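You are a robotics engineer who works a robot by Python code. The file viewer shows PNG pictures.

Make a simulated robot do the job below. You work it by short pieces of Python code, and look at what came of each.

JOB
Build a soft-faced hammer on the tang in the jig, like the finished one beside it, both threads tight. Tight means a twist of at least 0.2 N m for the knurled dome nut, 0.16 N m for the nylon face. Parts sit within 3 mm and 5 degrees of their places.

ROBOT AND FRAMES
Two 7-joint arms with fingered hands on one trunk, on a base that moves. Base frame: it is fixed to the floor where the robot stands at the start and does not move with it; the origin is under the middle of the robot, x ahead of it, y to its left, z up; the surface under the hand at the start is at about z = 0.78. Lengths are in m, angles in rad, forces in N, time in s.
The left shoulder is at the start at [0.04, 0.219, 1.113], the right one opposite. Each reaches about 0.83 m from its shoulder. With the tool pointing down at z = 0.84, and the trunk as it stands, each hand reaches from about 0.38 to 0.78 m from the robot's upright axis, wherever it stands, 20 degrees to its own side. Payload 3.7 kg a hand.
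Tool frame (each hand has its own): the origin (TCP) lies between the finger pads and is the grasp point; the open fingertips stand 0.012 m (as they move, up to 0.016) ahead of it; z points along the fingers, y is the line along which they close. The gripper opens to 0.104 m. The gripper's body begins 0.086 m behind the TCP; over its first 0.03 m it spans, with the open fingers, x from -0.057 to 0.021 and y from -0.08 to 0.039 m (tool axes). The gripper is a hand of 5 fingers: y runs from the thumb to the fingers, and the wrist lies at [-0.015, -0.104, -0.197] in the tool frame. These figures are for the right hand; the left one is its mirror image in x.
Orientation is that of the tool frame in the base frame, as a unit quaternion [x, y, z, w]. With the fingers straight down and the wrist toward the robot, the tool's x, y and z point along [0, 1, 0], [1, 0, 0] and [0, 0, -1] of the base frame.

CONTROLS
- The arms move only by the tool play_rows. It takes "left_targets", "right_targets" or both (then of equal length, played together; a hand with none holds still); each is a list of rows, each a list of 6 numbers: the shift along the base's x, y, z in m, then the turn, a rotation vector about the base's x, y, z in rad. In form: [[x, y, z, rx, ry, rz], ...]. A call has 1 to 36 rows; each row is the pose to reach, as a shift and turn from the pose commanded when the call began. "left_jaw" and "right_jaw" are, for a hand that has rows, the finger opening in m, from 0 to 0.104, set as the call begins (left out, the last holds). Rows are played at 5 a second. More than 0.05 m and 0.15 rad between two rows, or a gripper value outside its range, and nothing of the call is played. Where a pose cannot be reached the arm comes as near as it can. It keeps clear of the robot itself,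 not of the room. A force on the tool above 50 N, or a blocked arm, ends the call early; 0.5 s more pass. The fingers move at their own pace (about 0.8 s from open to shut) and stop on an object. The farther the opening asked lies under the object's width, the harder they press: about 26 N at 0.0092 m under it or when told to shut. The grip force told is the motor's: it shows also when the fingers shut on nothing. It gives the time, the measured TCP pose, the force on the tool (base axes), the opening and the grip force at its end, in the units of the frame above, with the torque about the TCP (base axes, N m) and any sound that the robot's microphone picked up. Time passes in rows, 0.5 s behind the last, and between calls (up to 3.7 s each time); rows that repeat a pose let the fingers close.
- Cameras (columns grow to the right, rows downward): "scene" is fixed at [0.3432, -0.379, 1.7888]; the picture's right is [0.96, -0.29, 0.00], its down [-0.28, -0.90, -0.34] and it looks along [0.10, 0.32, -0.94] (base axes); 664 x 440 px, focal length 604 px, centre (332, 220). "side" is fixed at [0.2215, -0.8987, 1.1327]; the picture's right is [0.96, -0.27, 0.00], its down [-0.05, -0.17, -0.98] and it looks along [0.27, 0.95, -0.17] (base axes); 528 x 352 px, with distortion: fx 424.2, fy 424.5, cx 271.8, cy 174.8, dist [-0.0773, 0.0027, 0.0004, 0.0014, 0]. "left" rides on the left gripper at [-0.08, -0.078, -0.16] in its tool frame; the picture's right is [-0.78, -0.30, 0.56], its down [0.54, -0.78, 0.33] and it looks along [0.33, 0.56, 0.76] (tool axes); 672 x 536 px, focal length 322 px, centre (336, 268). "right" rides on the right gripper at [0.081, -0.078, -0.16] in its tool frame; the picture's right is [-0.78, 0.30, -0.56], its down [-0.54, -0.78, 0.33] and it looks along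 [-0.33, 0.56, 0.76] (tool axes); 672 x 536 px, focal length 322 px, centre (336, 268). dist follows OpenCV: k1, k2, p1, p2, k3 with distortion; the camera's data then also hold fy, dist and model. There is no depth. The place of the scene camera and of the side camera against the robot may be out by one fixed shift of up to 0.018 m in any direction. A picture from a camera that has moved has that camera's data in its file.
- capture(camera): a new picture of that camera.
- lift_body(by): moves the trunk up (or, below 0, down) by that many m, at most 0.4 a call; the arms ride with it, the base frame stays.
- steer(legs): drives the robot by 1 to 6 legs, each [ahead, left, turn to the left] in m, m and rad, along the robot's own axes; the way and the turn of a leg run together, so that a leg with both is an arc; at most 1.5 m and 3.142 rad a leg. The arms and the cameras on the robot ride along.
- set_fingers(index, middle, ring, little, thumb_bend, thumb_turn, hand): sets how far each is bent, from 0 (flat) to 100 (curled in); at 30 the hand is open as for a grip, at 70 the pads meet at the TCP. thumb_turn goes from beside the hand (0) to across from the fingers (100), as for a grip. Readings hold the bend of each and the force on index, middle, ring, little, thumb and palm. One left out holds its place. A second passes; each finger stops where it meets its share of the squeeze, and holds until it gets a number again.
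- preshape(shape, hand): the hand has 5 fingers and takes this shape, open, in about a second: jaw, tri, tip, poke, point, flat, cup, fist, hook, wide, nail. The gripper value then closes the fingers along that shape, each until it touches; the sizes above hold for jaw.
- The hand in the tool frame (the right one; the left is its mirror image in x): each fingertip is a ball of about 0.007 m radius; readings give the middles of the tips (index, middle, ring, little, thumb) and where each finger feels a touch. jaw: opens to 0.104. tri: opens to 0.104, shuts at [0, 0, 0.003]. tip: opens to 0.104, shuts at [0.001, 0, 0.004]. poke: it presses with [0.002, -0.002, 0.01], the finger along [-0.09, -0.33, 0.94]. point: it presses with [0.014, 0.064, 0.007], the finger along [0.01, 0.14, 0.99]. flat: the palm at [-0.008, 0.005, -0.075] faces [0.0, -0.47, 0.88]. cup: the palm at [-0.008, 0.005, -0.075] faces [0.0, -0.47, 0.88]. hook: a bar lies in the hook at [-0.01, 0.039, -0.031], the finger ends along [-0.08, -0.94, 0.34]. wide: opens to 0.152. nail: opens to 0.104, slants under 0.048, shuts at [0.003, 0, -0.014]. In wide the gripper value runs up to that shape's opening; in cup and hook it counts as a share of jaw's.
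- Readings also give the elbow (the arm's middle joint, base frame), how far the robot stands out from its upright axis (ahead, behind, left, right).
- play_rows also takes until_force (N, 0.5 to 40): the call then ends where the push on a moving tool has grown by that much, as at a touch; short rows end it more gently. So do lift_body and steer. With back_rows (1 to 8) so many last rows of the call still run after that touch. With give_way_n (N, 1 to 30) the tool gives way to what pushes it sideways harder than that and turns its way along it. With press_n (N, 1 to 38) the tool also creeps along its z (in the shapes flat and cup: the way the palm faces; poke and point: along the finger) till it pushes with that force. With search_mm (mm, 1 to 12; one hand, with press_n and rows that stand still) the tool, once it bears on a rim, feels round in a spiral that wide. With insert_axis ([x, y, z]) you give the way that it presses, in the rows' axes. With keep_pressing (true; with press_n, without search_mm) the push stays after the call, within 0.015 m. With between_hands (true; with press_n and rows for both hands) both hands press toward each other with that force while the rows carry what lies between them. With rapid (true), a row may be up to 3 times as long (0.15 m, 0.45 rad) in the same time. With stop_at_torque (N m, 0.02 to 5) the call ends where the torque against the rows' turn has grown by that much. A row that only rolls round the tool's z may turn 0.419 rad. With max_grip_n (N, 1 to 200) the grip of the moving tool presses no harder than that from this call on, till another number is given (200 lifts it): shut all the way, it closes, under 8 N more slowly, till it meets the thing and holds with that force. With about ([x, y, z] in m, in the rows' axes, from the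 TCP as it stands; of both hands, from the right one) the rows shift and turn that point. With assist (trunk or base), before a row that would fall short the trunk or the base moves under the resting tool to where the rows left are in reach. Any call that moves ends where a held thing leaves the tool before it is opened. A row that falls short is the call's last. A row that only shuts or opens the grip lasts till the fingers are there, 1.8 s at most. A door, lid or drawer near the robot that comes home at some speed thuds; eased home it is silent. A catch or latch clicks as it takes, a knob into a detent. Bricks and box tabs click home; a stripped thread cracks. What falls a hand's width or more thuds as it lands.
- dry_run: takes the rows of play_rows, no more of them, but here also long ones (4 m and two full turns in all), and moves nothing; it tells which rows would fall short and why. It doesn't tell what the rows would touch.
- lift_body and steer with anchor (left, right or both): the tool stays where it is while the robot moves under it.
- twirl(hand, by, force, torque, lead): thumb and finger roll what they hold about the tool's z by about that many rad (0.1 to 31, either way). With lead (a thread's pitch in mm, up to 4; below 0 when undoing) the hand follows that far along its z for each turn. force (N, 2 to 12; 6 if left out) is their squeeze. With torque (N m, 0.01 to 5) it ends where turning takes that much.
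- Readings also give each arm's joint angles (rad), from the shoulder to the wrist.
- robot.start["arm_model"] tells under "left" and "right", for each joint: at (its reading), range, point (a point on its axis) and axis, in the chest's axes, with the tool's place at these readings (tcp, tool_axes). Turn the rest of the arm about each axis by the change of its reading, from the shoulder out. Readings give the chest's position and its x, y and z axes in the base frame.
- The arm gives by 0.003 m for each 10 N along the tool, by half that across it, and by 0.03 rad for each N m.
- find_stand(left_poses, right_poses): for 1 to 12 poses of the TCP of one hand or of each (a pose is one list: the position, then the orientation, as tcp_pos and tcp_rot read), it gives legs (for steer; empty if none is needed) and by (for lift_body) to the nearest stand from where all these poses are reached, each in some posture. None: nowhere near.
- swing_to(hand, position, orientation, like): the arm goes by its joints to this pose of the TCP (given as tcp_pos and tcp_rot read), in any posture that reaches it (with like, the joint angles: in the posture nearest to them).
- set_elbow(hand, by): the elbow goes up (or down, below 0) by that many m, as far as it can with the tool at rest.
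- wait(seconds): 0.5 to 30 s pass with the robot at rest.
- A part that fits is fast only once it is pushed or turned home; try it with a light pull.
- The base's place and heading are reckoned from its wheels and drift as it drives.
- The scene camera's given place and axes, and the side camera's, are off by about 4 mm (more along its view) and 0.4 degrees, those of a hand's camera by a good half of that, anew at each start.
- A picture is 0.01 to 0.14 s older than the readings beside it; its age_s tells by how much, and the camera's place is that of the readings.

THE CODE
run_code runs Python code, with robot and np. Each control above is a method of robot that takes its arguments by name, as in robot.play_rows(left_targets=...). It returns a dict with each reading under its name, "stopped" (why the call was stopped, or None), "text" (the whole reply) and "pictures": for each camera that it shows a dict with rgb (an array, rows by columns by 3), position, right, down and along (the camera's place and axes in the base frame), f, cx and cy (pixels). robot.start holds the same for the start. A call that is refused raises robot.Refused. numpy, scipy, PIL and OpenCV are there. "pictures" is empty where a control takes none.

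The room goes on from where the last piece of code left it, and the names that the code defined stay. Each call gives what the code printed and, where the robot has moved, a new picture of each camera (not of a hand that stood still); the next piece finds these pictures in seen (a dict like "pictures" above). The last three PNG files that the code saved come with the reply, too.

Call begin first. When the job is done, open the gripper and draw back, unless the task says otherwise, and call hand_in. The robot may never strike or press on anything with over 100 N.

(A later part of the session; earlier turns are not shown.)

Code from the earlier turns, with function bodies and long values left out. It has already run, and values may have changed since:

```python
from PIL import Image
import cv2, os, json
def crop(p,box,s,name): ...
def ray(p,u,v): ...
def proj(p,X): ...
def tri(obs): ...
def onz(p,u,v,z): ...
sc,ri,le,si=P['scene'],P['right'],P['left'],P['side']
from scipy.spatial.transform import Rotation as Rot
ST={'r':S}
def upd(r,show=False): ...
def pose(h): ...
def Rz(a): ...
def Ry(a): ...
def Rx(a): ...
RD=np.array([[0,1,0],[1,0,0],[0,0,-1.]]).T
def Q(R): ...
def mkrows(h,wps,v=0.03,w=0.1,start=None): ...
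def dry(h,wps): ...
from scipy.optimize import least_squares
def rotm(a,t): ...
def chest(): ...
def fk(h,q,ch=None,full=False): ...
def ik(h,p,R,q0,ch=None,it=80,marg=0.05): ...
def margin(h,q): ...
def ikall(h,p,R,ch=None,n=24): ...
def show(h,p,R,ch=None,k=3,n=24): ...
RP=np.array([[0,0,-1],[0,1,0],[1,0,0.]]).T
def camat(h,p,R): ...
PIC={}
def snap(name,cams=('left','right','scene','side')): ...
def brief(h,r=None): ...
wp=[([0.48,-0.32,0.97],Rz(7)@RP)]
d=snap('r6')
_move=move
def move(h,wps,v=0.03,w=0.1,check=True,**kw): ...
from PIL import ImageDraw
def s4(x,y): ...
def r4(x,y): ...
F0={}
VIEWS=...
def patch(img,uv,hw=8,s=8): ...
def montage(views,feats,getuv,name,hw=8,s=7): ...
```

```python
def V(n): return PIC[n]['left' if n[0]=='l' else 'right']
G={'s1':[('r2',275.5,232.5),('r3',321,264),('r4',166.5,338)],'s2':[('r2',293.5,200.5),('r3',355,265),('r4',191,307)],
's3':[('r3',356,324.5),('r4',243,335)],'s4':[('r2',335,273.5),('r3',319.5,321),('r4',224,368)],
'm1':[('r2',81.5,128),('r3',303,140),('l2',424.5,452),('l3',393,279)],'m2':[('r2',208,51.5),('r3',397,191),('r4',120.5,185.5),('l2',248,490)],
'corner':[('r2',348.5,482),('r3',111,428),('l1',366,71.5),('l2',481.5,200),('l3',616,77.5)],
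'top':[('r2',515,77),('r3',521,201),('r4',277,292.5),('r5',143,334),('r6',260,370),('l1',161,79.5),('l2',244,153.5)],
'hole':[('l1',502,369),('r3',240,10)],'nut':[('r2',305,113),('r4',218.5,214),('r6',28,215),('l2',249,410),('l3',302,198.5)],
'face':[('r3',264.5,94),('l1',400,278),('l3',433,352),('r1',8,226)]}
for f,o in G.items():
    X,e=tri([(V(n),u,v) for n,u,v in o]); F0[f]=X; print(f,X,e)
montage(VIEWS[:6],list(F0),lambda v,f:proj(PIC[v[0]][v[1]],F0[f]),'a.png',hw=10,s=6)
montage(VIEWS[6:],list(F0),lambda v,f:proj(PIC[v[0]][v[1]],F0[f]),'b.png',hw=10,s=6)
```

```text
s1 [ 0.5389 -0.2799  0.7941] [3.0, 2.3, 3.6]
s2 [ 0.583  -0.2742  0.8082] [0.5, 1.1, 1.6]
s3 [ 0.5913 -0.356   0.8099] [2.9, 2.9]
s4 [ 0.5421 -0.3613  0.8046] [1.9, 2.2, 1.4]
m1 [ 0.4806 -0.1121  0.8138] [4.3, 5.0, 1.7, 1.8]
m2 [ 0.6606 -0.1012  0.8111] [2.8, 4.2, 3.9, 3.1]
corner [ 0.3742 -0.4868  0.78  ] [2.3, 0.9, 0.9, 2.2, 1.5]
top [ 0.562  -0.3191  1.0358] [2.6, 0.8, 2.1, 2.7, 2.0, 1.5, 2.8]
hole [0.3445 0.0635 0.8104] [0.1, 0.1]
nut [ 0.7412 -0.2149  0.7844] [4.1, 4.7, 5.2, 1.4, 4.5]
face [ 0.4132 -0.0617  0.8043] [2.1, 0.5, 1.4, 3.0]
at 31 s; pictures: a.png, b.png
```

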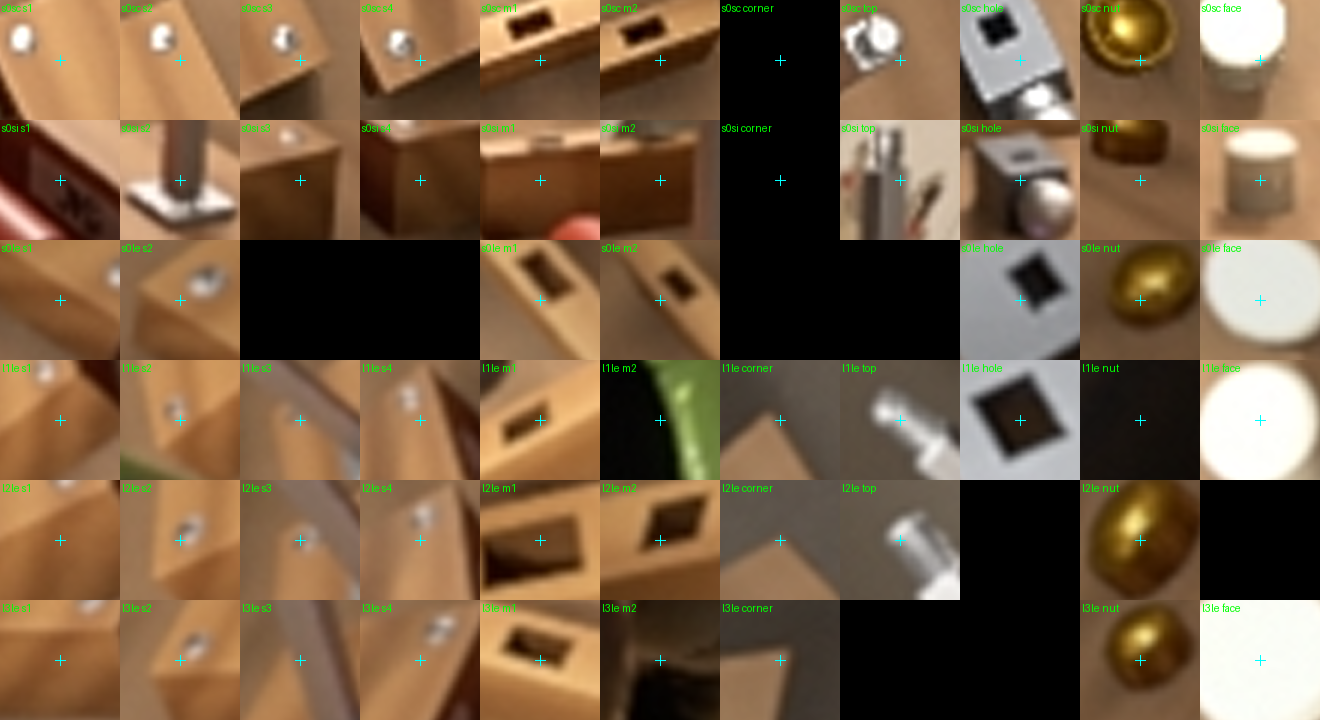

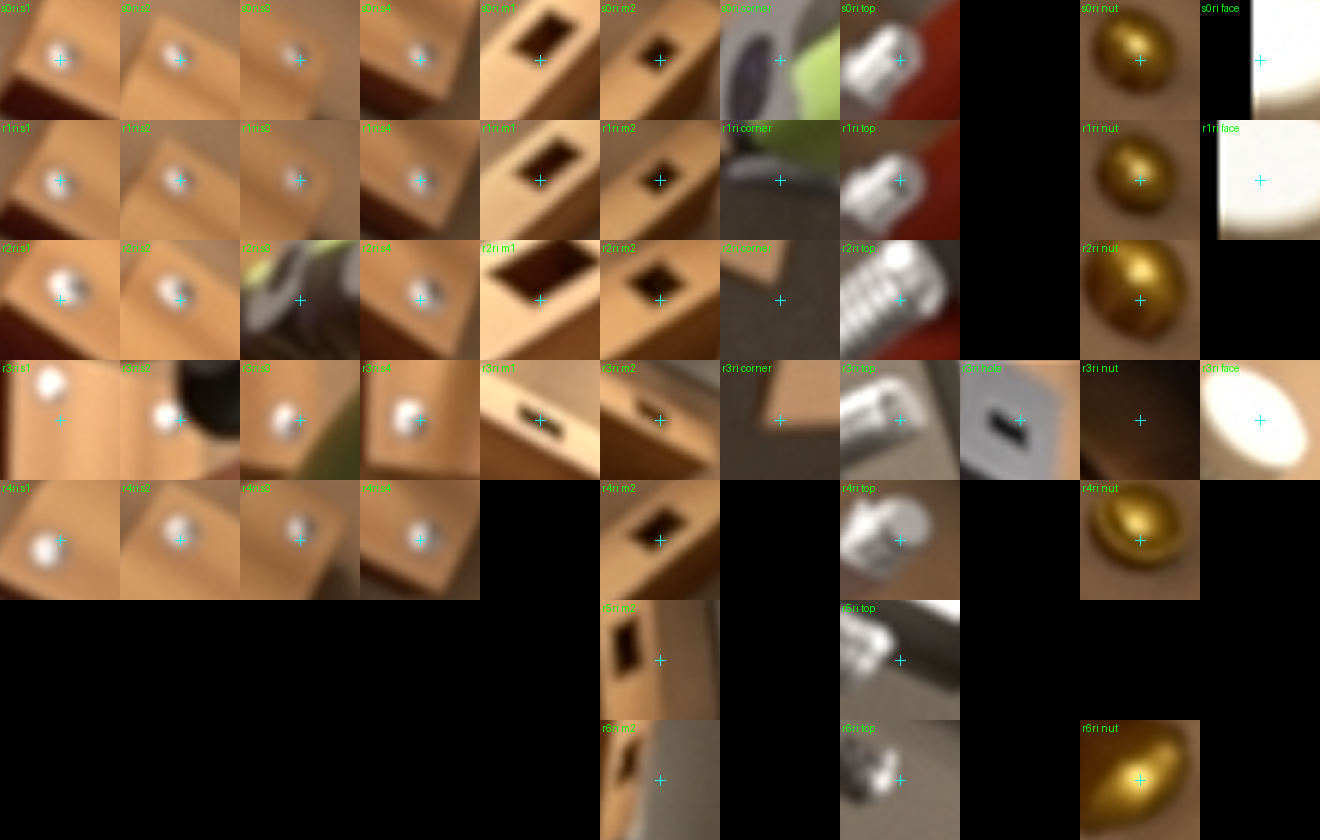

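```python
RA={0:dict(s1=(22,40),s2=(163,39),s3=(286,40),s4=(400,44),m1=(531,23),m2=(644,31),top=(882,36),hole=(997,28),face=(1242,22)),
1:dict(s3=(288,136),m1=(546,140),top=(888,130),hole=(1023,155),face=(1261,143)),
2:dict(s2=(206,280),m1=(547,276),m2=(678,285),hole=(1037,281),face=(1268,288)),
3:dict(s1=(45,371),s2=(175,410),s4=(408,397),m1=(526,423),corner=(768,412),top=(883,404),hole=(1020,416),face=(1258,421)),
4:dict(s2=(189,530),s3=(303,537),s4=(423,516),m1=(532,549),m2=(674,522),corner=(779,540),top=(903,524)),
5:dict(s1=(92,602),s2=(194,645),s4=(441,630),m1=(539,651),corner=(791,650))}
RB={0:dict(s1=(62,55),s2=(178,56),s3=(295,55),s4=(417,55),m1=(544,35),m2=(658,53),top=(903,46)),
1:dict(s1=(60,183),s2=(179,179),s3=(298,179),s4=(421,180),m1=(548,164),m2=(659,177),top=(908,177)),
2:dict(s1=(67,288),s2=(177,292),s4=(424,294),m1=(542,269),m2=(657,283),corner=(775,286),top=(924,277)),
3:dict(s1=(51,384),s2=(167,417),s3=(286,420),s4=(407,418),m1=(541,424),m2=(649,411),corner=(763,429),top=(905,402),hole=(1008,430),face=(1255,416)),
4:dict(s1=(47,550),s2=(180,531),s3=(300,529),s4=(421,536),m2=(659,529),top=(909,520)),
5:dict(m2=(627,647),top=(885,648)),6:dict(m2=(627,763),top=(890,772))}
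OBS=[]; fl=list(F0)
for off,RR in ((0,RA),(6,RB)):
    for i,dd in RR.items():
        v=VIEWS[off+i]
        for f,(x,y) in dd.items():
            uv=proj(PIC[v[0]][v[1]],F0[f])+np.array([x-fl.index(f)*120-60,y-i*120-60])/6
            OBS.append((v,f,uv))
def corr(p,d,e=None):
    C=np.array([p['right'],p['down'],p['along']]).T
    U,_,Vt=np.linalg.svd(C); C=U@Vt
    if e is not None: d=d+e
    q=dict(p); q['position']=p['position']+C@d[:3]; C2=C@Rot.from_rotvec(d[3:6]).as_matrix()
    q['right'],q['down'],q['along']=C2.T; q['cx']=p['cx']-0.5; q['cy']=p['cy']-0.5
    return q
def BA(OBS,Fi,sp=0.0005,sr=0.001,verbose=True):
    feats=sorted({o[1] for o in OBS}); views=sorted({o[0] for o in OBS if o[0][1] in('left','right')}); cams=['left','right','scene','side']
    def unpack(x):
        D={c:x[6*i:6*i+6] for i,c in enumerate(cams)}; k=24
        X={f:x[k+3*i:k+3*i+3] for i,f in enumerate(feats)}; k+=3*len(feats)
        E={v:x[k+6*i:k+6*i+6] for i,v in enumerate(views)}
        return D,X,E
    def res(x):
        D,X,E=unpack(x); cc={}
        for v in {o[0] for o in OBS}: cc[v]=corr(PIC[v[0]][v[1]],D[v[1]],E.get(v))
        r=[(proj(cc[v],X[f])-uv)/0.4 for v,f,uv in OBS]
        for c in cams: r.append(D[c]/(np.r_[[0.0025]*3,[0.004]*3] if c in('left','right') else np.r_[[0.012]*3,[0.007]*3]))
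        for v in views: r.append(E[v]/np.r_[[sp]*3,[sr]*3])
        return np.concatenate(r)
    x0=np.r_[np.zeros(24),np.concatenate([Fi[f] for f in feats]),np.zeros(6*len(views))]
    s=least_squares(res,x0,loss='soft_l1',f_scale=2,x_scale=0.002)
    D,X,E=unpack(s.x); r=res(s.x)[:2*len(OBS)].reshape(-1,2)*0.4
    sd=np.sqrt(np.diag(np.linalg.inv(s.jac.T@s.jac)));Ds,Xs,_=unpack(sd)
    if verbose:
        print('rms',np.sqrt((r**2).mean()))
        for c in cams: print(c,D[c][:3]*1000,np.degrees(D[c][3:]),'sd',Ds[c][:3]*1000)
        for f in feats: print(f,X[f],Xs[f]*1000)
        for v in views: print(v,(E[v][:3]*1000).round(1),np.degrees(E[v][3:]).round(2))
        print([(o[0],o[1],rr.round(1)) for o,rr in zip(OBS,r) if np.abs(rr).max()>1])
    return D,X,E
DC,FX,EV=BA(OBS,F0)
```

```text
rms 0.20526784585335625
left [-1.9966 -0.7489  2.6369] [-0.0472  0.1079  0.2578] sd [0.7349 1.0028 0.7463]
right [-0.9831  3.2478  0.8366] [-0.0153  0.3411  0.0647] sd [0.6407 0.6162 0.6911]
scene [ 5.0139  4.7124 12.1352] [-0.3296  0.1087  0.0702] sd [2.5393 2.5369 2.101 ]
side [ 1.7191 10.6626 -8.0521] [-0.1385 -0.0434 -0.119 ] sd [3.0571 3.6557 2.9563]
corner [ 0.3751 -0.49    0.7773] [0.5727 0.7755 0.9518]
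face [ 0.4154 -0.0623  0.8019] [0.5004 0.6343 0.8839]
hole [0.3468 0.062  0.8048] [0.5784 0.7576 0.9996]
m1 [ 0.4848 -0.1138  0.8119] [0.4294 0.495  0.7202]
m2 [ 0.6601 -0.1053  0.8119] [0.6396 0.5669 0.7129]
s1 [ 0.5311 -0.2835  0.8069] [0.5197 0.4932 0.7974]
s2 [ 0.5826 -0.2778  0.8076] [0.5591 0.4961 0.7578]
s3 [ 0.5916 -0.3593  0.8081] [0.6551 0.5868 0.8723]
s4 [ 0.5399 -0.3649  0.8075] [0.5688 0.5832 0.8062]
top [ 0.5612 -0.3218  1.0367] [0.4764 0.5334 0.5541]
('l1', 'left') [ 0.4 -0.   0. ] [-0.    0.05  0.1 ]
('l2', 'left') [ 0.1  0.  -0.1] [ 0.02  0.04 -0.02]
('l3', 'left') [-0.4 -0.1  0.2] [ 0.   -0.05 -0.04]
('r1', 'right') [-0.3 -0.8 -0.1] [ 0.04 -0.02  0.  ]
('r2', 'right') [ 0.3 -0.4  1.2] [-0.03  0.08 -0.02]
('r3', 'right') [-0.2 -0.2  0. ] [ 0.01 -0.01 -0.01]
('r4', 'right') [-0.2  0.8 -0.1] [-0.03 -0.03 -0.  ]
('r5', 'right') [ 0.1  0.3 -0.7] [ 0.02 -0.03  0.02]
('r6', 'right') [0.2 0.3 0.2] [-0.03  0.04  0.01]
('s0', 'left') [-0.2  0.1  0. ] [-0.02 -0.03 -0.  ]
('s0', 'right') [ 0.1  0.  -0.1] [0.02 0.   0.  ]
[]
at 31 s; pictures: none, as the robot has not moved
```

```python
def cc(n,c,useE=True): return corr(PIC[n][c],DC[c],EV.get((n,c)) if useE else None)
def projn(p,X):
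    X=np.atleast_2d(X); return np.array([proj(p,x) for x in X])
def rect(p,O,U,W,ur,wr,res=0.0002):
    # rectified view of the plane O+u*U+w*W ; picture right=U, up=W
    us=np.arange(ur[0],ur[1],res); ws=np.arange(wr[1],wr[0],-res)
    X=np.array(O)+us[None,:,None]*np.array(U)+ws[:,None,None]*np.array(W)
    d=X-p['position']; z=d@p['along']; x=d@p['right']/z; y=d@p['down']/z
    if 'dist' in p:
        k1,k2,p1,p2,k3=p['dist']; r2=x*x+y*y; s=1+k1*r2+k2*r2*r2
        x,y=x*s+2*p1*x*y+p2*(r2+2*x*x), y*s+p1*(r2+2*y*y)+2*p2*x*y
    return cv2.remap(p['rgb'],(x*p['f']+p['cx']).astype('f4'),(y*p.get('fy',p['f'])+p['cy']).astype('f4'),cv2.INTER_CUBIC)
def axview(p,O,A,ur,wr,res=0.0002,grid=0.005,label=''):
    # plane through axis A (picture up) facing the camera
    A=np.array(A,float);A/=np.linalg.norm(A); U=np.cross(np.array(O)-p['position'],A);U/=np.linalg.norm(U)
    return gridim(rect(p,O,U,A,ur,wr,res),ur,wr,res,grid,label+' U=%.2f,%.2f,%.2f'%tuple(U))
def gridim(a,ur,wr,res,grid,label):
    im=Image.fromarray(a); dr=ImageDraw.Draw(im)
    for u in np.arange(np.ceil(ur[0]/grid)*grid,ur[1],grid):
        for w in np.arange(np.ceil(wr[0]/grid)*grid,wr[1],grid):
            x,y=(u-ur[0])/res,(wr[1]-w)/res; k=4 if abs(u)<1e-6 and abs(w)<1e-6 else 1
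            c=(0,255,255) if (abs(u)<1e-6 or abs(w)<1e-6) else (0,160,255)
            dr.line([x-k,y,x+k,y],fill=c);dr.line([x,y-k,x,y+k],fill=c)
    dr.text((2,2),label,fill=(0,255,0)); return im
def hcat(ims,name,cols=None):
    cols=cols or len(ims); w=max(i.width for i in ims);h=max(i.height for i in ims)
    im=Image.new('RGB',(w*cols,h*((len(ims)+cols-1)//cols)))
    for k,i in enumerate(ims): im.paste(i,(k%cols*w,k//cols*h))
    im.save(name)
TOP=np.array([0.5612,-0.3217,1.0367]); YAW=6.3
hcat([axview(cc(n,c),TOP,[0,0,1],(-0.012,0.012),(-0.035,0.008),0.0001,label=n) for n,c in [('r2','right'),('r3','right'),('r5','right'),('r6','right'),('l2','left'),('s0','side')]],'a.png')
A=tri([(cc('l2','left'),434,390),(cc('l3','left'),428,246.5),(cc('l1','left'),343.5,229.7)]);print(A)
B=onz(cc('s0','side'),349.5,315.5,0.790);print(B)
HA=A[0]; HB=np.array([0.501,-0.358,0.790])
hcat([axview(cc(n,c),HA,HB-HA,(-0.025,0.025),(-0.015,0.205),0.00025,label=n) for n,c in [('r2','right'),('r3','right'),('r4','right'),('l3','left'),('l2','left'),('s0','scene'),('s0','side')]],'b.png')
```

```text
(array([ 0.4827, -0.1801,  0.7843]), [0.2, 0.1, 0.2])
[ 0.5035 -0.3546  0.79  ]
at 31 s; pictures: a.png, b.png
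```

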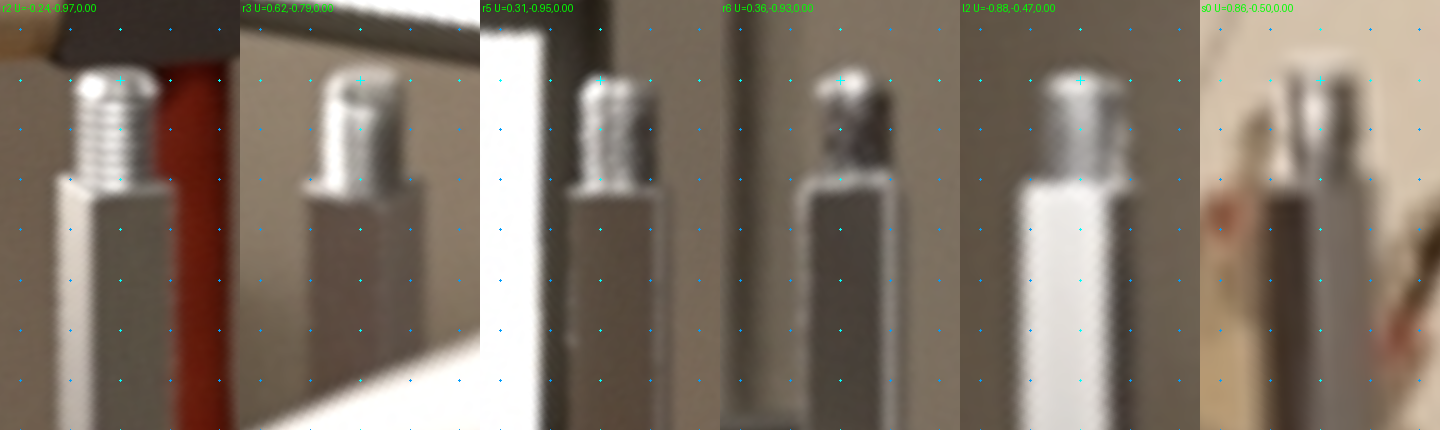

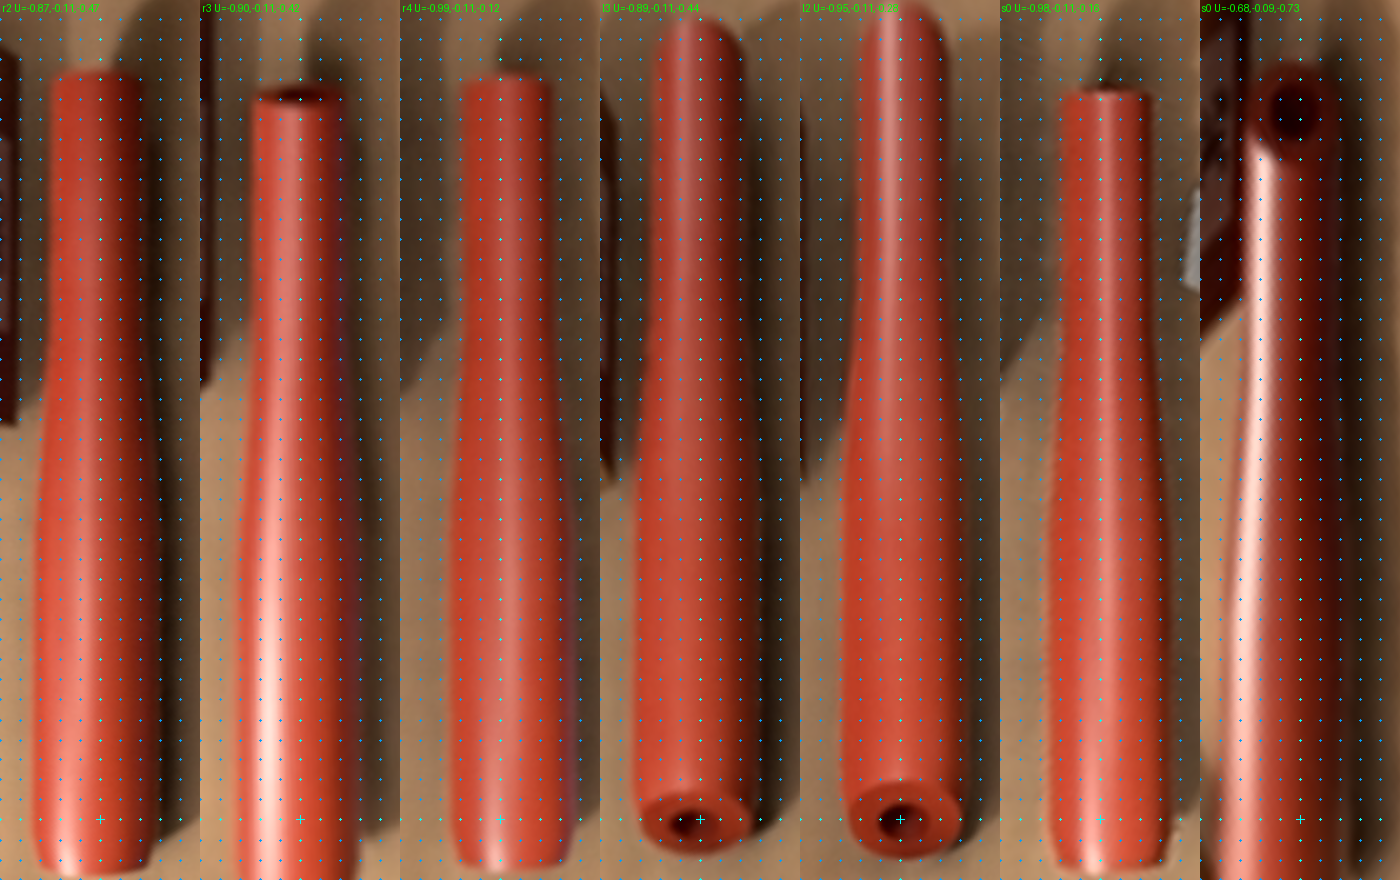

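```python
def snap(name,cams=('left','right','scene','side'),w=0.6):
    if w: upd(robot.wait(seconds=w))
    d={}
    for c in cams:
        r=robot.capture(camera=c); d[c]=r['pictures'][c]
    d['state']={k:v for k,v in ST['r'].items() if k!='pictures'}
    PIC[name]=d; return d
def swing(h,p,R,seed,go=True):
    q1,e=ik(h,np.array(p,float),R,seed); q0=np.array(ST['r'][h+'_joint angles']); print('goal q',q1.round(2),e)
    for t in np.linspace(0,1,7):
        pp,RR,pts,_=fk(h,q0+(q1-q0)*t,full=True); print('  ',round(t,2),pp.round(3),'x',RR[:,0].round(2),'z',RR[:,2].round(2),'elb',pts[3].round(2),'wr',pts[5].round(2))
    if go:
        upd(robot.swing_to(hand=h,position=[float(x) for x in p],orientation=Q(R),like=q1.tolist())); brief(h)
move('right',[([0.46,-0.31,1.14],Rz(12)@RP)])
RL=Rz(20)@Ry(12)@RP
swing('right',[0.46,-0.33,1.16],RL,[1.06,1.3,-0.73,1.59,-0.46,0.84,0.48],go=False)
HA=np.array([0.4797,-0.169,0.793]); HB=np.array([0.4997,-0.361,0.792])
hcat([axview(cc(n,c),HA,HB-HA,(-0.025,0.025),(-0.015,0.205),0.00025,label=n) for n,c in [('r2','right'),('r3','right'),('r4','right'),('l3','left'),('l2','left'),('s0','scene'),('s0','side')]],'b.png')
```

```text
right stop: None | p [ 0.4622 -0.3091  1.1429] F [0.6, -0.9, 0.2] T [-0.01, 0.0, 0.01] gap 0.1036 grip 0.1 ff [0.1, 0.0, 0.0, 0.0, 0.0, 0.0] elb [0.0225, -0.5342, 1.0718] q [2.459, 1.756, -2.192, 2.082, 2.628, -0.555, -2.55]
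   > right joints allow a turn about the tool's z of: [0.349, -2.443]
    err mm [2.2 0.9 2.9] deg [ 0.2886  0.3564 -0.1432]
goal q [ 1.04  1.64 -0.73  1.83 -0.36  0.9   0.66] 3.819629398327943e-05
   0.0 [ 0.462 -0.305  1.141] x [-0.01  0.   -1.  ] z [ 0.98  0.2  -0.  ] elb [ 0.02 -0.53  1.07] wr [ 0.29 -0.45  1.16]
   0.17 [ 0.501 -0.39   1.153] x [-0.02  0.06 -1.  ] z [ 0.99 -0.16 -0.03] elb [ 0.02 -0.53  1.08] wr [ 0.29 -0.46  1.17]
   0.33 [ 0.512 -0.441  1.207] x [ 0.17  0.15 -0.97] z [ 0.93 -0.35  0.11] elb [ 0.02 -0.53  1.1 ] wr [ 0.29 -0.47  1.18]
   0.5 [ 0.503 -0.437  1.266] x [ 0.36  0.21 -0.91] z [ 0.91 -0.3   0.29] elb [ 0.02 -0.53  1.11] wr [ 0.3  -0.48  1.19]
   0.67 [ 0.486 -0.389  1.288] x [ 0.37  0.25 -0.89] z [ 0.93 -0.05  0.37] elb [ 0.03 -0.53  1.12] wr [ 0.3  -0.48  1.2 ]
   0.83 [ 0.47  -0.338  1.248] x [ 0.17  0.16 -0.97] z [0.95 0.25 0.21] elb [ 0.03 -0.53  1.13] wr [ 0.31 -0.49  1.21]
   1.0 [ 0.46 -0.33  1.16] x [-0.2  -0.07 -0.98] z [ 0.92  0.33 -0.21] elb [ 0.04 -0.53  1.13] wr [ 0.32 -0.49  1.22]
at 32 s; pictures: scene, right, side, b.png
```

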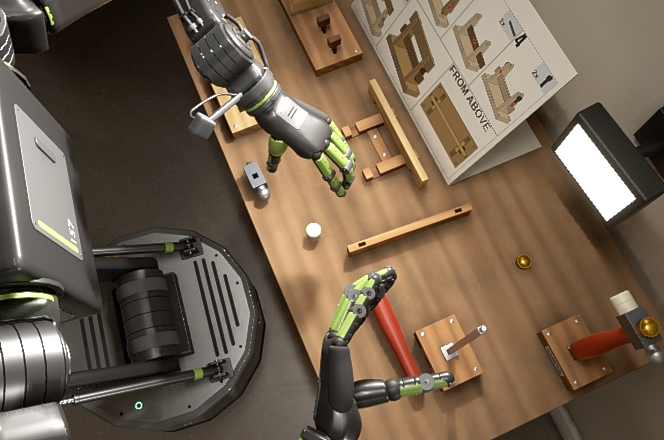

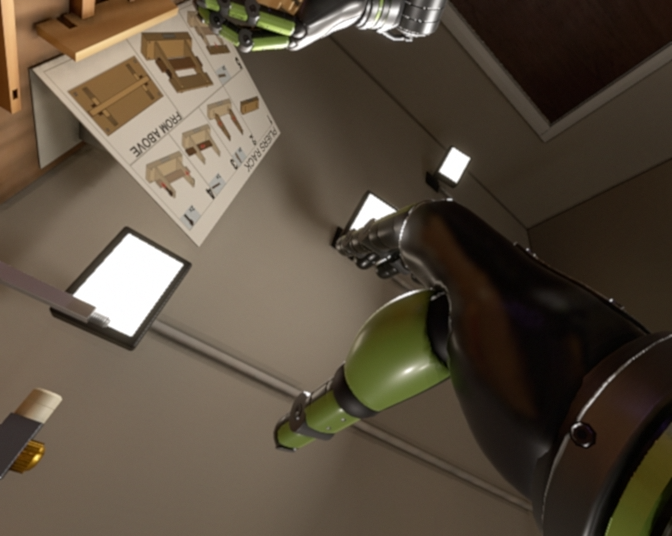

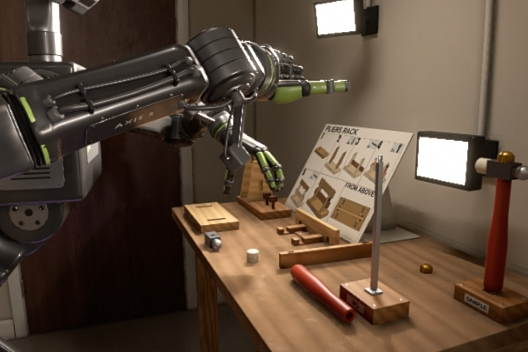

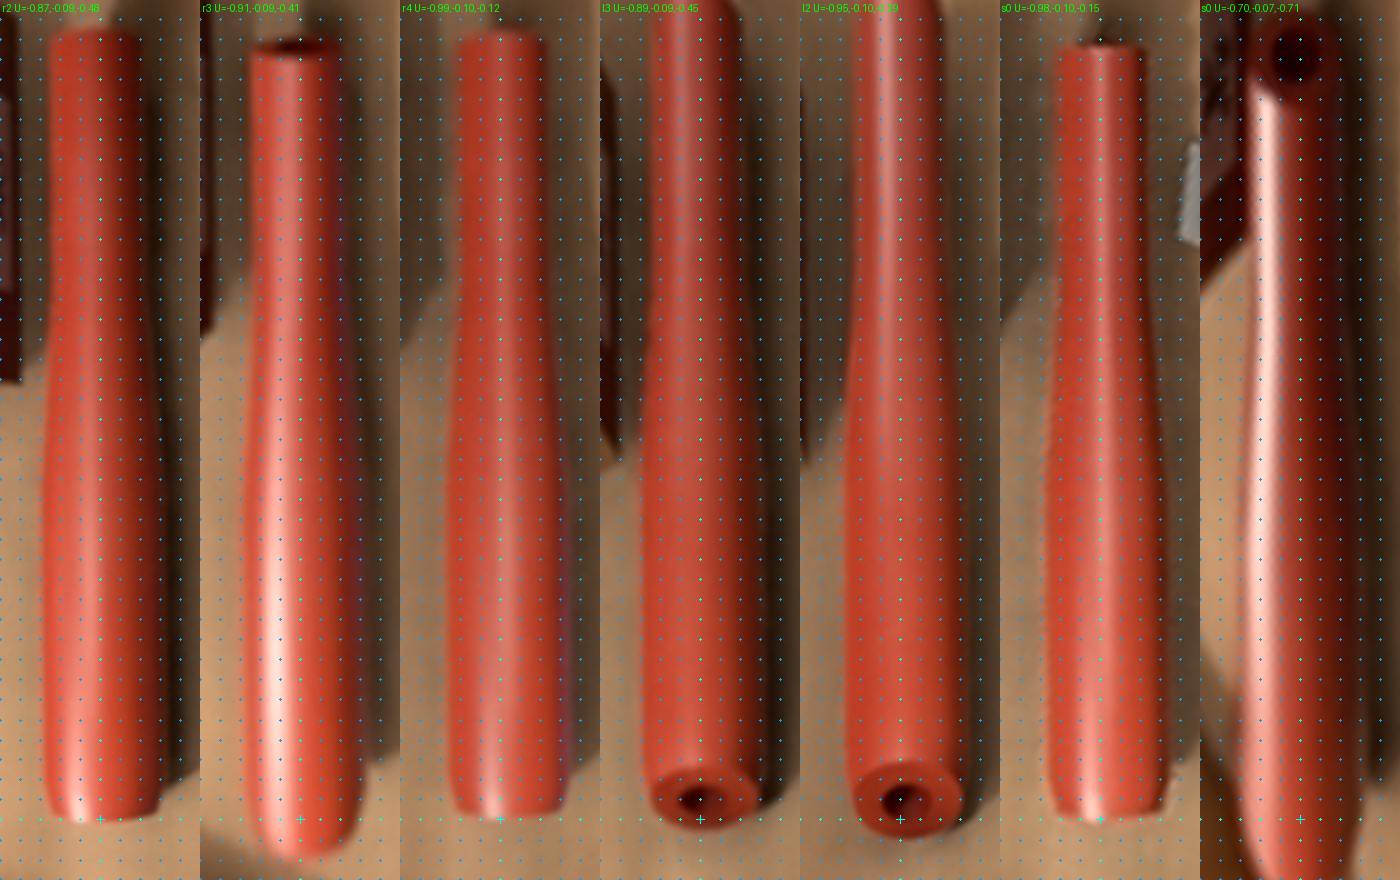

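```python
HA=np.array([0.4799,-0.171,0.7925]); HB=np.array([0.5003,-0.362,0.792])
swing('right',[0.46,-0.33,1.16],RL,[1.06,1.3,-0.73,1.59,-0.46,0.84,0.48])
print(dry('right',[([0.561,-0.322,1.14],RL),([0.561,-0.322,1.0],RL),([0.561,-0.322,0.88],RL),([0.50,-0.345,0.89],RL)]))
for sh in ('tri','tip','nail','jaw'):
    upd(robot.preshape(shape=sh,hand='right'))
    r=upd(robot.play_rows(right_targets=[[0]*6]*3,right_jaw=0.03))
    print(sh,r['right_finger_gap'],r['right_fingertips'],r['right_bend'])
    d=snap('sh_'+sh,cams=('right','side','scene'),w=0)
hcat([Image.fromarray(PIC['sh_'+s]['right']['rgb']).crop((200,170,560,470)) for s in ('tri','tip','nail','jaw')]+[Image.fromarray(PIC['sh_'+s]['side']['rgb']).crop((240,20,360,120)).resize((360,300),Image.BICUBIC) for s in ('tri','tip','nail','jaw')]+[Image.fromarray(PIC['sh_'+s]['scene']['rgb']).crop((290,290,470,440)).resize((360,300),Image.BICUBIC) for s in ('tri','tip','nail','jaw')],'a.png',4)
```

```text
goal q [ 1.04  1.64 -0.73  1.83 -0.36  0.9   0.66] 3.819629398327943e-05
   0.0 [ 0.462 -0.305  1.141] x [-0.01  0.   -1.  ] z [ 0.98  0.2  -0.  ] elb [ 0.02 -0.53  1.07] wr [ 0.29 -0.45  1.16]
   0.17 [ 0.501 -0.39   1.153] x [-0.02  0.06 -1.  ] z [ 0.99 -0.16 -0.03] elb [ 0.02 -0.53  1.08] wr [ 0.29 -0.46  1.17]
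   0.33 [ 0.512 -0.441  1.207] x [ 0.17  0.15 -0.97] z [ 0.93 -0.35  0.11] elb [ 0.02 -0.53  1.1 ] wr [ 0.29 -0.47  1.18]
   0.5 [ 0.503 -0.437  1.266] x [ 0.36  0.21 -0.91] z [ 0.91 -0.3   0.29] elb [ 0.02 -0.53  1.11] wr [ 0.3  -0.48  1.19]
   0.67 [ 0.486 -0.389  1.288] x [ 0.37  0.25 -0.89] z [ 0.93 -0.05  0.37] elb [ 0.03 -0.53  1.12] wr [ 0.3  -0.48  1.2 ]
   0.83 [ 0.47  -0.338  1.248] x [ 0.17  0.16 -0.97] z [0.95 0.25 0.21] elb [ 0.03 -0.53  1.13] wr [ 0.31 -0.49  1.21]
   1.0 [ 0.46 -0.33  1.16] x [-0.2  -0.07 -0.98] z [ 0.92  0.33 -0.21] elb [ 0.04 -0.53  1.13] wr [ 0.32 -0.49  1.22]
right stop: None | p [ 0.4599 -0.331   1.163 ] F [0.2, 0.3, 1.4] T [-0.05, 0.05, 0.01] gap 0.1036 grip 0.2 ff [0.0, 0.1, 0.1, 0.1, 0.0, 0.1] elb [0.0383, -0.538, 1.1334] q [1.525, 1.635, -1.223, 1.857, -0.389, 0.885, 0.656]
every row is in reach
right fingertips at the last pose, as now bent (base frame): [[0.482, -0.289, 0.88], [0.486, -0.286, 0.897], [0.485, -0.286, 0.914], [0.472, -0.293, 0.933], [0.522, -0.399, 0.887]]
tri 0.03 [[0.0078, 0.0219, 0.0047], [-0.0077, 0.0219, 0.0043], [-0.0247, -0.0065, -0.0554], [-0.0357, -0.0086, -0.0618], [0.0005, -0.0228, 0.0033]] [58.0, 58.0, 95.0, 96.0, 58.0, 100.0]
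tip 0.027 [[-0.0002, 0.0214, 0.0044], [-0.0088, -0.004, -0.0477], [-0.0247, -0.0065, -0.0554], [-0.0357, -0.0086, -0.0618], [0.0005, -0.0234, 0.0031]] [58.0, 93.0, 95.0, 96.0, 60.0, 100.0]
nail 0.0298 [[0.0017, 0.0217, -0.0134], [-0.0088, -0.004, -0.0477], [-0.0247, -0.0065, -0.0554], [-0.0357, -0.0086, -0.0618], [0.0024, -0.0228, -0.0154]] [70.0, 93.0, 95.0, 96.0, 50.0, 100.0]
jaw 0.0308 [[0.0059, 0.0219, 0.0034], [-0.0111, 0.0226, 0.0033], [-0.0276, 0.0233, 0.0006], [-0.0435, 0.0252, -0.0124], [0.0003, -0.0213, 0.0014]] [59.0, 58.0, 58.0, 58.0, 58.0, 100.0]
at 48 s; pictures: scene, right, side, a.png
```

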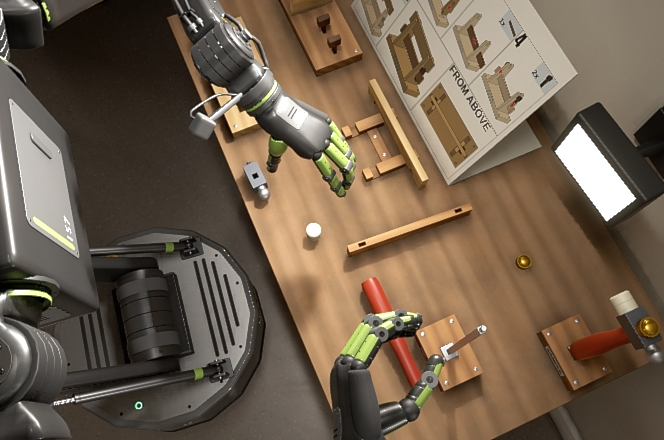

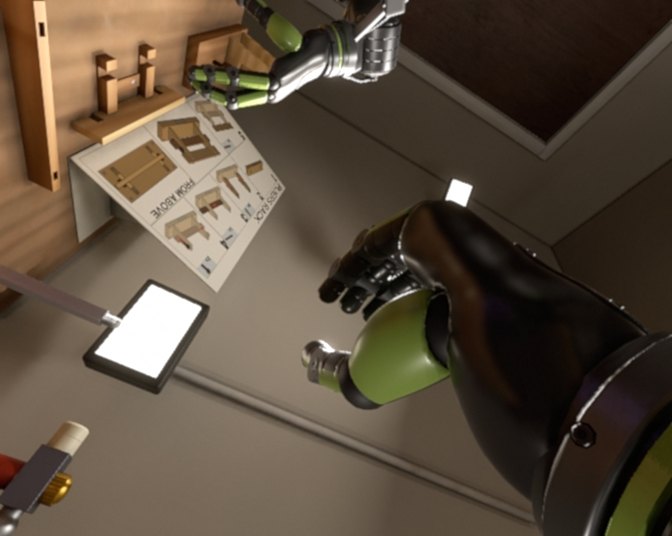

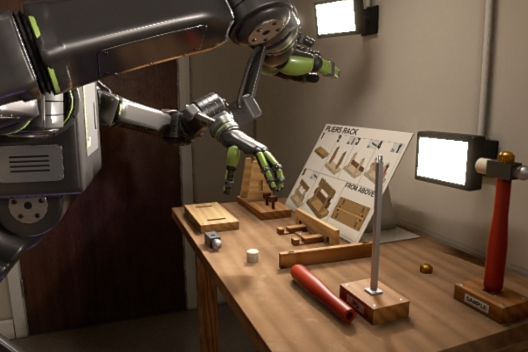

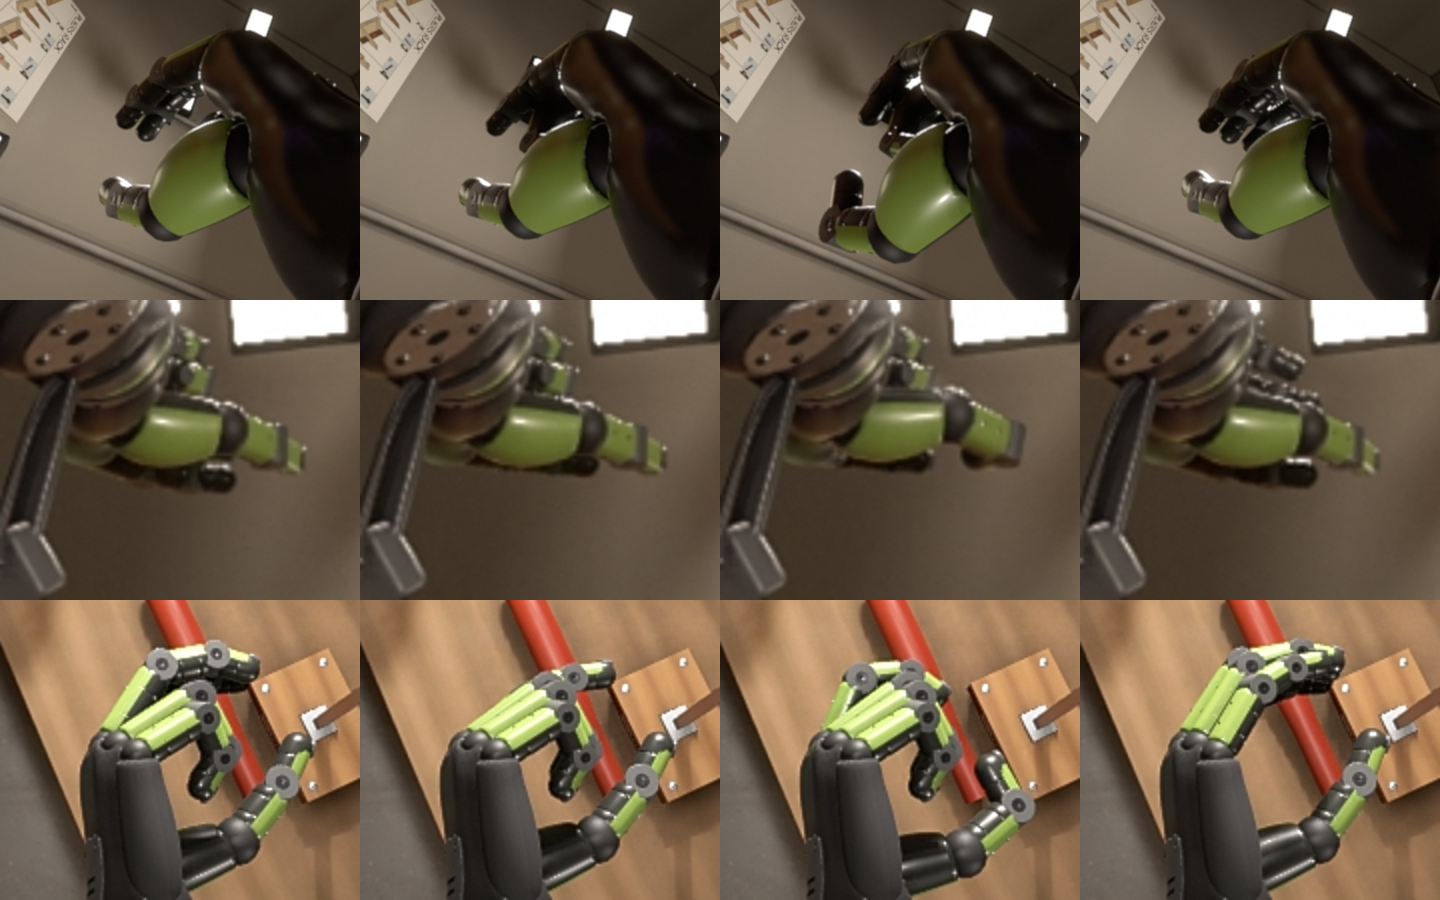

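```python
upd(robot.preshape(shape='tri',hand='right'))
upd(robot.play_rows(right_targets=[[0]*6]*3,right_jaw=0.052))
RK=Rz(6.1)@Rx(10)@RD
ha=(HB-HA)/np.linalg.norm(HB-HA); GP=HA+ha*0.075; print(GP)
swing('right',[0.42,-0.26,1.10],RK,[1.5,1.35,-1.0,2.1,1.5,-1.4,0.6],go=False)
```

```text
[ 0.4879 -0.2456  0.7923]
goal q [ 1.59  1.23 -0.96  2.09  1.55 -1.53  0.81] 9.109629565863348e-05
   0.0 [ 0.46  -0.328  1.161] x [-0.19 -0.07 -0.98] z [ 0.92  0.33 -0.21] elb [ 0.04 -0.54  1.13] wr [ 0.32 -0.49  1.22]
   0.17 [ 0.496 -0.317  1.251] x [-0.13  0.39 -0.91] z [ 0.97  0.23 -0.04] elb [ 0.06 -0.54  1.13] wr [ 0.33 -0.46  1.23]
   0.33 [ 0.526 -0.331  1.294] x [-0.14  0.74 -0.66] z [ 0.99  0.1  -0.09] elb [ 0.08 -0.53  1.13] wr [ 0.33 -0.43  1.24]
   0.5 [ 0.549 -0.34   1.281] x [-0.16  0.93 -0.32] z [ 0.94  0.05 -0.32] elb [ 0.1  -0.53  1.13] wr [ 0.33 -0.4   1.26]
   0.67 [ 0.548 -0.326  1.226] x [-0.15  0.99 -0.02] z [ 0.77  0.11 -0.63] elb [ 0.12 -0.53  1.14] wr [ 0.33 -0.37  1.27]
   0.83 [ 0.506 -0.291  1.156] x [-0.11  0.98  0.15] z [ 0.43  0.19 -0.88] elb [ 0.14 -0.52  1.14] wr [ 0.33 -0.35  1.28]
   1.0 [ 0.42 -0.26  1.1 ] x [-0.1   0.98  0.17] z [-0.02  0.17 -0.98] elb [ 0.16 -0.51  1.14] wr [ 0.32 -0.32  1.29]
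at 51 s; pictures: scene, right, side
```

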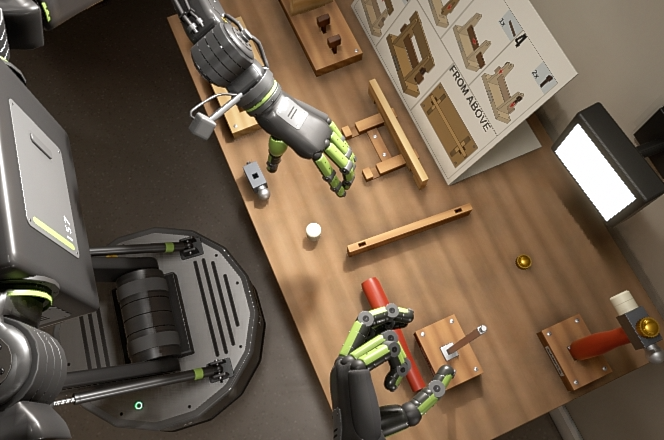

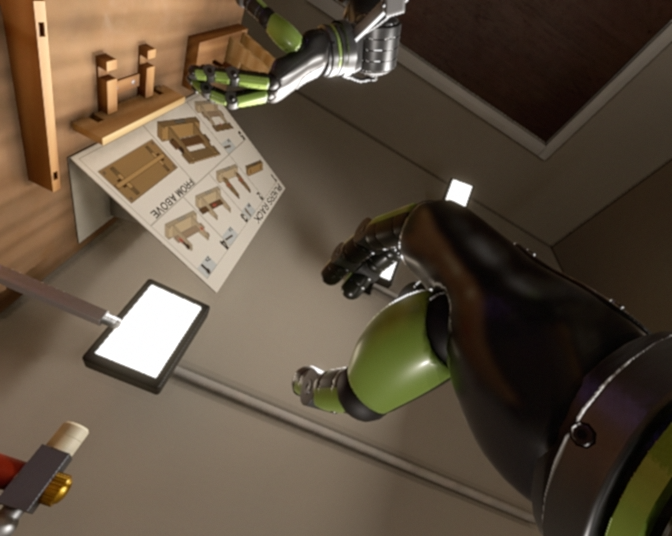

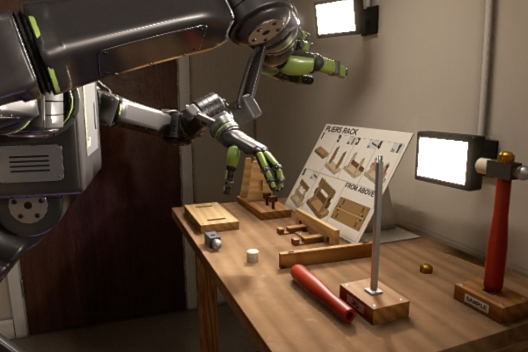

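```python
swing('right',[0.42,-0.26,1.10],RK,[1.5,1.35,-1.0,2.1,1.5,-1.4,0.6])
move('right',[([0.45,-0.245,0.90],RK),(GP+[0,0,0.04],RK)],v=0.025,hold=1)
d=snap('h1'); brief('right')
def tips(h,r=None):
    r=r or ST['r']; p=np.array(r[h+'_tcp_pos']);R=Rot.from_quat(r[h+'_tcp_rot']).as_matrix()
    return np.array(r[h+'_fingertips'])@R.T+p
print(tips('right'))
def overlay(p,pts,box=None,s=3,rad=None):
    box=box or (0,0,p['rgb'].shape[1],p['rgb'].shape[0])
    im=Image.fromarray(p['rgb']).crop(box); im=im.resize((int(im.width*s),int(im.height*s)),Image.BICUBIC); dr=ImageDraw.Draw(im)
    for i,X in enumerate(pts):
        u,v=(proj(p,X)+0.5-np.array(box[:2]))*s
        dr.line([u-4,v,u+4,v],fill=(0,255,255));dr.line([u,v-4,u,v+4],fill=(0,255,255))
        if rad and rad[i]:
            k=rad[i]*p['f']/((X-p['position'])@p['along'])*s; dr.ellipse([u-k,v-k,u+k,v+k],outline=(0,255,255))
    return im
def around(p,X,hw):
    u,v=proj(p,X); return (int(u-hw),int(v-hw),int(u+hw),int(v+hw))
T=tips('right')[[0,1,4]]
hcat([overlay(cc('h1',c),list(T)+[HA,HB,GP],around(cc('h1',c),GP+[0,0,0.02],hw),300/hw,[0.007]*3+[0,0,0]) for c,hw in (('right',100),('left',60),('side',60))],'a.png')
```

```text
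goal q [ 1.59  1.23 -0.96  2.09  1.55 -1.53  0.81] 9.109629565863348e-05
   0.0 [ 0.46  -0.328  1.161] x [-0.19 -0.07 -0.98] z [ 0.92  0.33 -0.21] elb [ 0.04 -0.54  1.13] wr [ 0.32 -0.49  1.22]
   0.17 [ 0.496 -0.317  1.251] x [-0.13  0.39 -0.91] z [ 0.97  0.23 -0.04] elb [ 0.06 -0.54  1.13] wr [ 0.33 -0.46  1.23]
   0.33 [ 0.526 -0.331  1.294] x [-0.14  0.74 -0.66] z [ 0.99  0.1  -0.09] elb [ 0.08 -0.53  1.13] wr [ 0.33 -0.43  1.24]
   0.5 [ 0.549 -0.34   1.281] x [-0.16  0.93 -0.32] z [ 0.94  0.05 -0.32] elb [ 0.1  -0.53  1.13] wr [ 0.33 -0.4   1.26]
   0.67 [ 0.548 -0.326  1.226] x [-0.15  0.99 -0.02] z [ 0.77  0.11 -0.63] elb [ 0.12 -0.53  1.14] wr [ 0.33 -0.37  1.27]
   0.83 [ 0.506 -0.291  1.156] x [-0.11  0.98  0.15] z [ 0.43  0.19 -0.88] elb [ 0.14 -0.52  1.14] wr [ 0.33 -0.35  1.28]
   1.0 [ 0.42 -0.26  1.1 ] x [-0.1   0.98  0.17] z [-0.02  0.17 -0.98] elb [ 0.16 -0.51  1.14] wr [ 0.32 -0.32  1.29]
right stop: None | p [ 0.4197 -0.2596  1.1007] F [0.2, 0.9, -0.8] T [0.01, -0.01, -0.01] gap 0.0513 grip 0.0 ff [0.1, 0.1, 0.0, 0.1, 0.0, 0.0] elb [0.1617, -0.5117, 1.1398] q [1.543, 1.222, -0.908, 2.1, 1.536, -1.553, 0.824]
right stop: None | p [ 0.4891 -0.2471  0.8309] F [-0.5, 0.0, 0.1] T [-0.02, 0.01, 0.03] gap 0.0513 grip 0.1 ff [0.0, 0.1, 0.0, 0.0, 0.1, 0.1] elb [0.1719, -0.5006, 1.0556] q [1.019, 1.145, -1.237, 1.958, 0.955, -0.906, 0.866]
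   > right joints allow a turn about the tool's z of: [2.443, -3.316]
    err mm [ 1.2349 -1.5244 -1.4048] deg [0.2368 0.0935 0.419 ]
right stop: None | p [ 0.4888 -0.2472  0.8314] F [-0.1, -0.4, 0.4] T [0.01, -0.03, -0.01] gap 0.0513 grip 0.0 ff [0.1, 0.0, 0.1, 0.1, 0.0, 0.0] elb [0.1719, -0.5006, 1.0556] q [1.019, 1.145, -1.237, 1.96, 0.953, -0.908, 0.869]
[[ 0.5199 -0.2345  0.8284]
 [ 0.5226 -0.252   0.826 ]
 [ 0.4858 -0.2819  0.8815]
 [ 0.4861 -0.2947  0.8856]
 [ 0.4553 -0.2509  0.8287]]
at 58 s; pictures: scene, right, side, a.png
```

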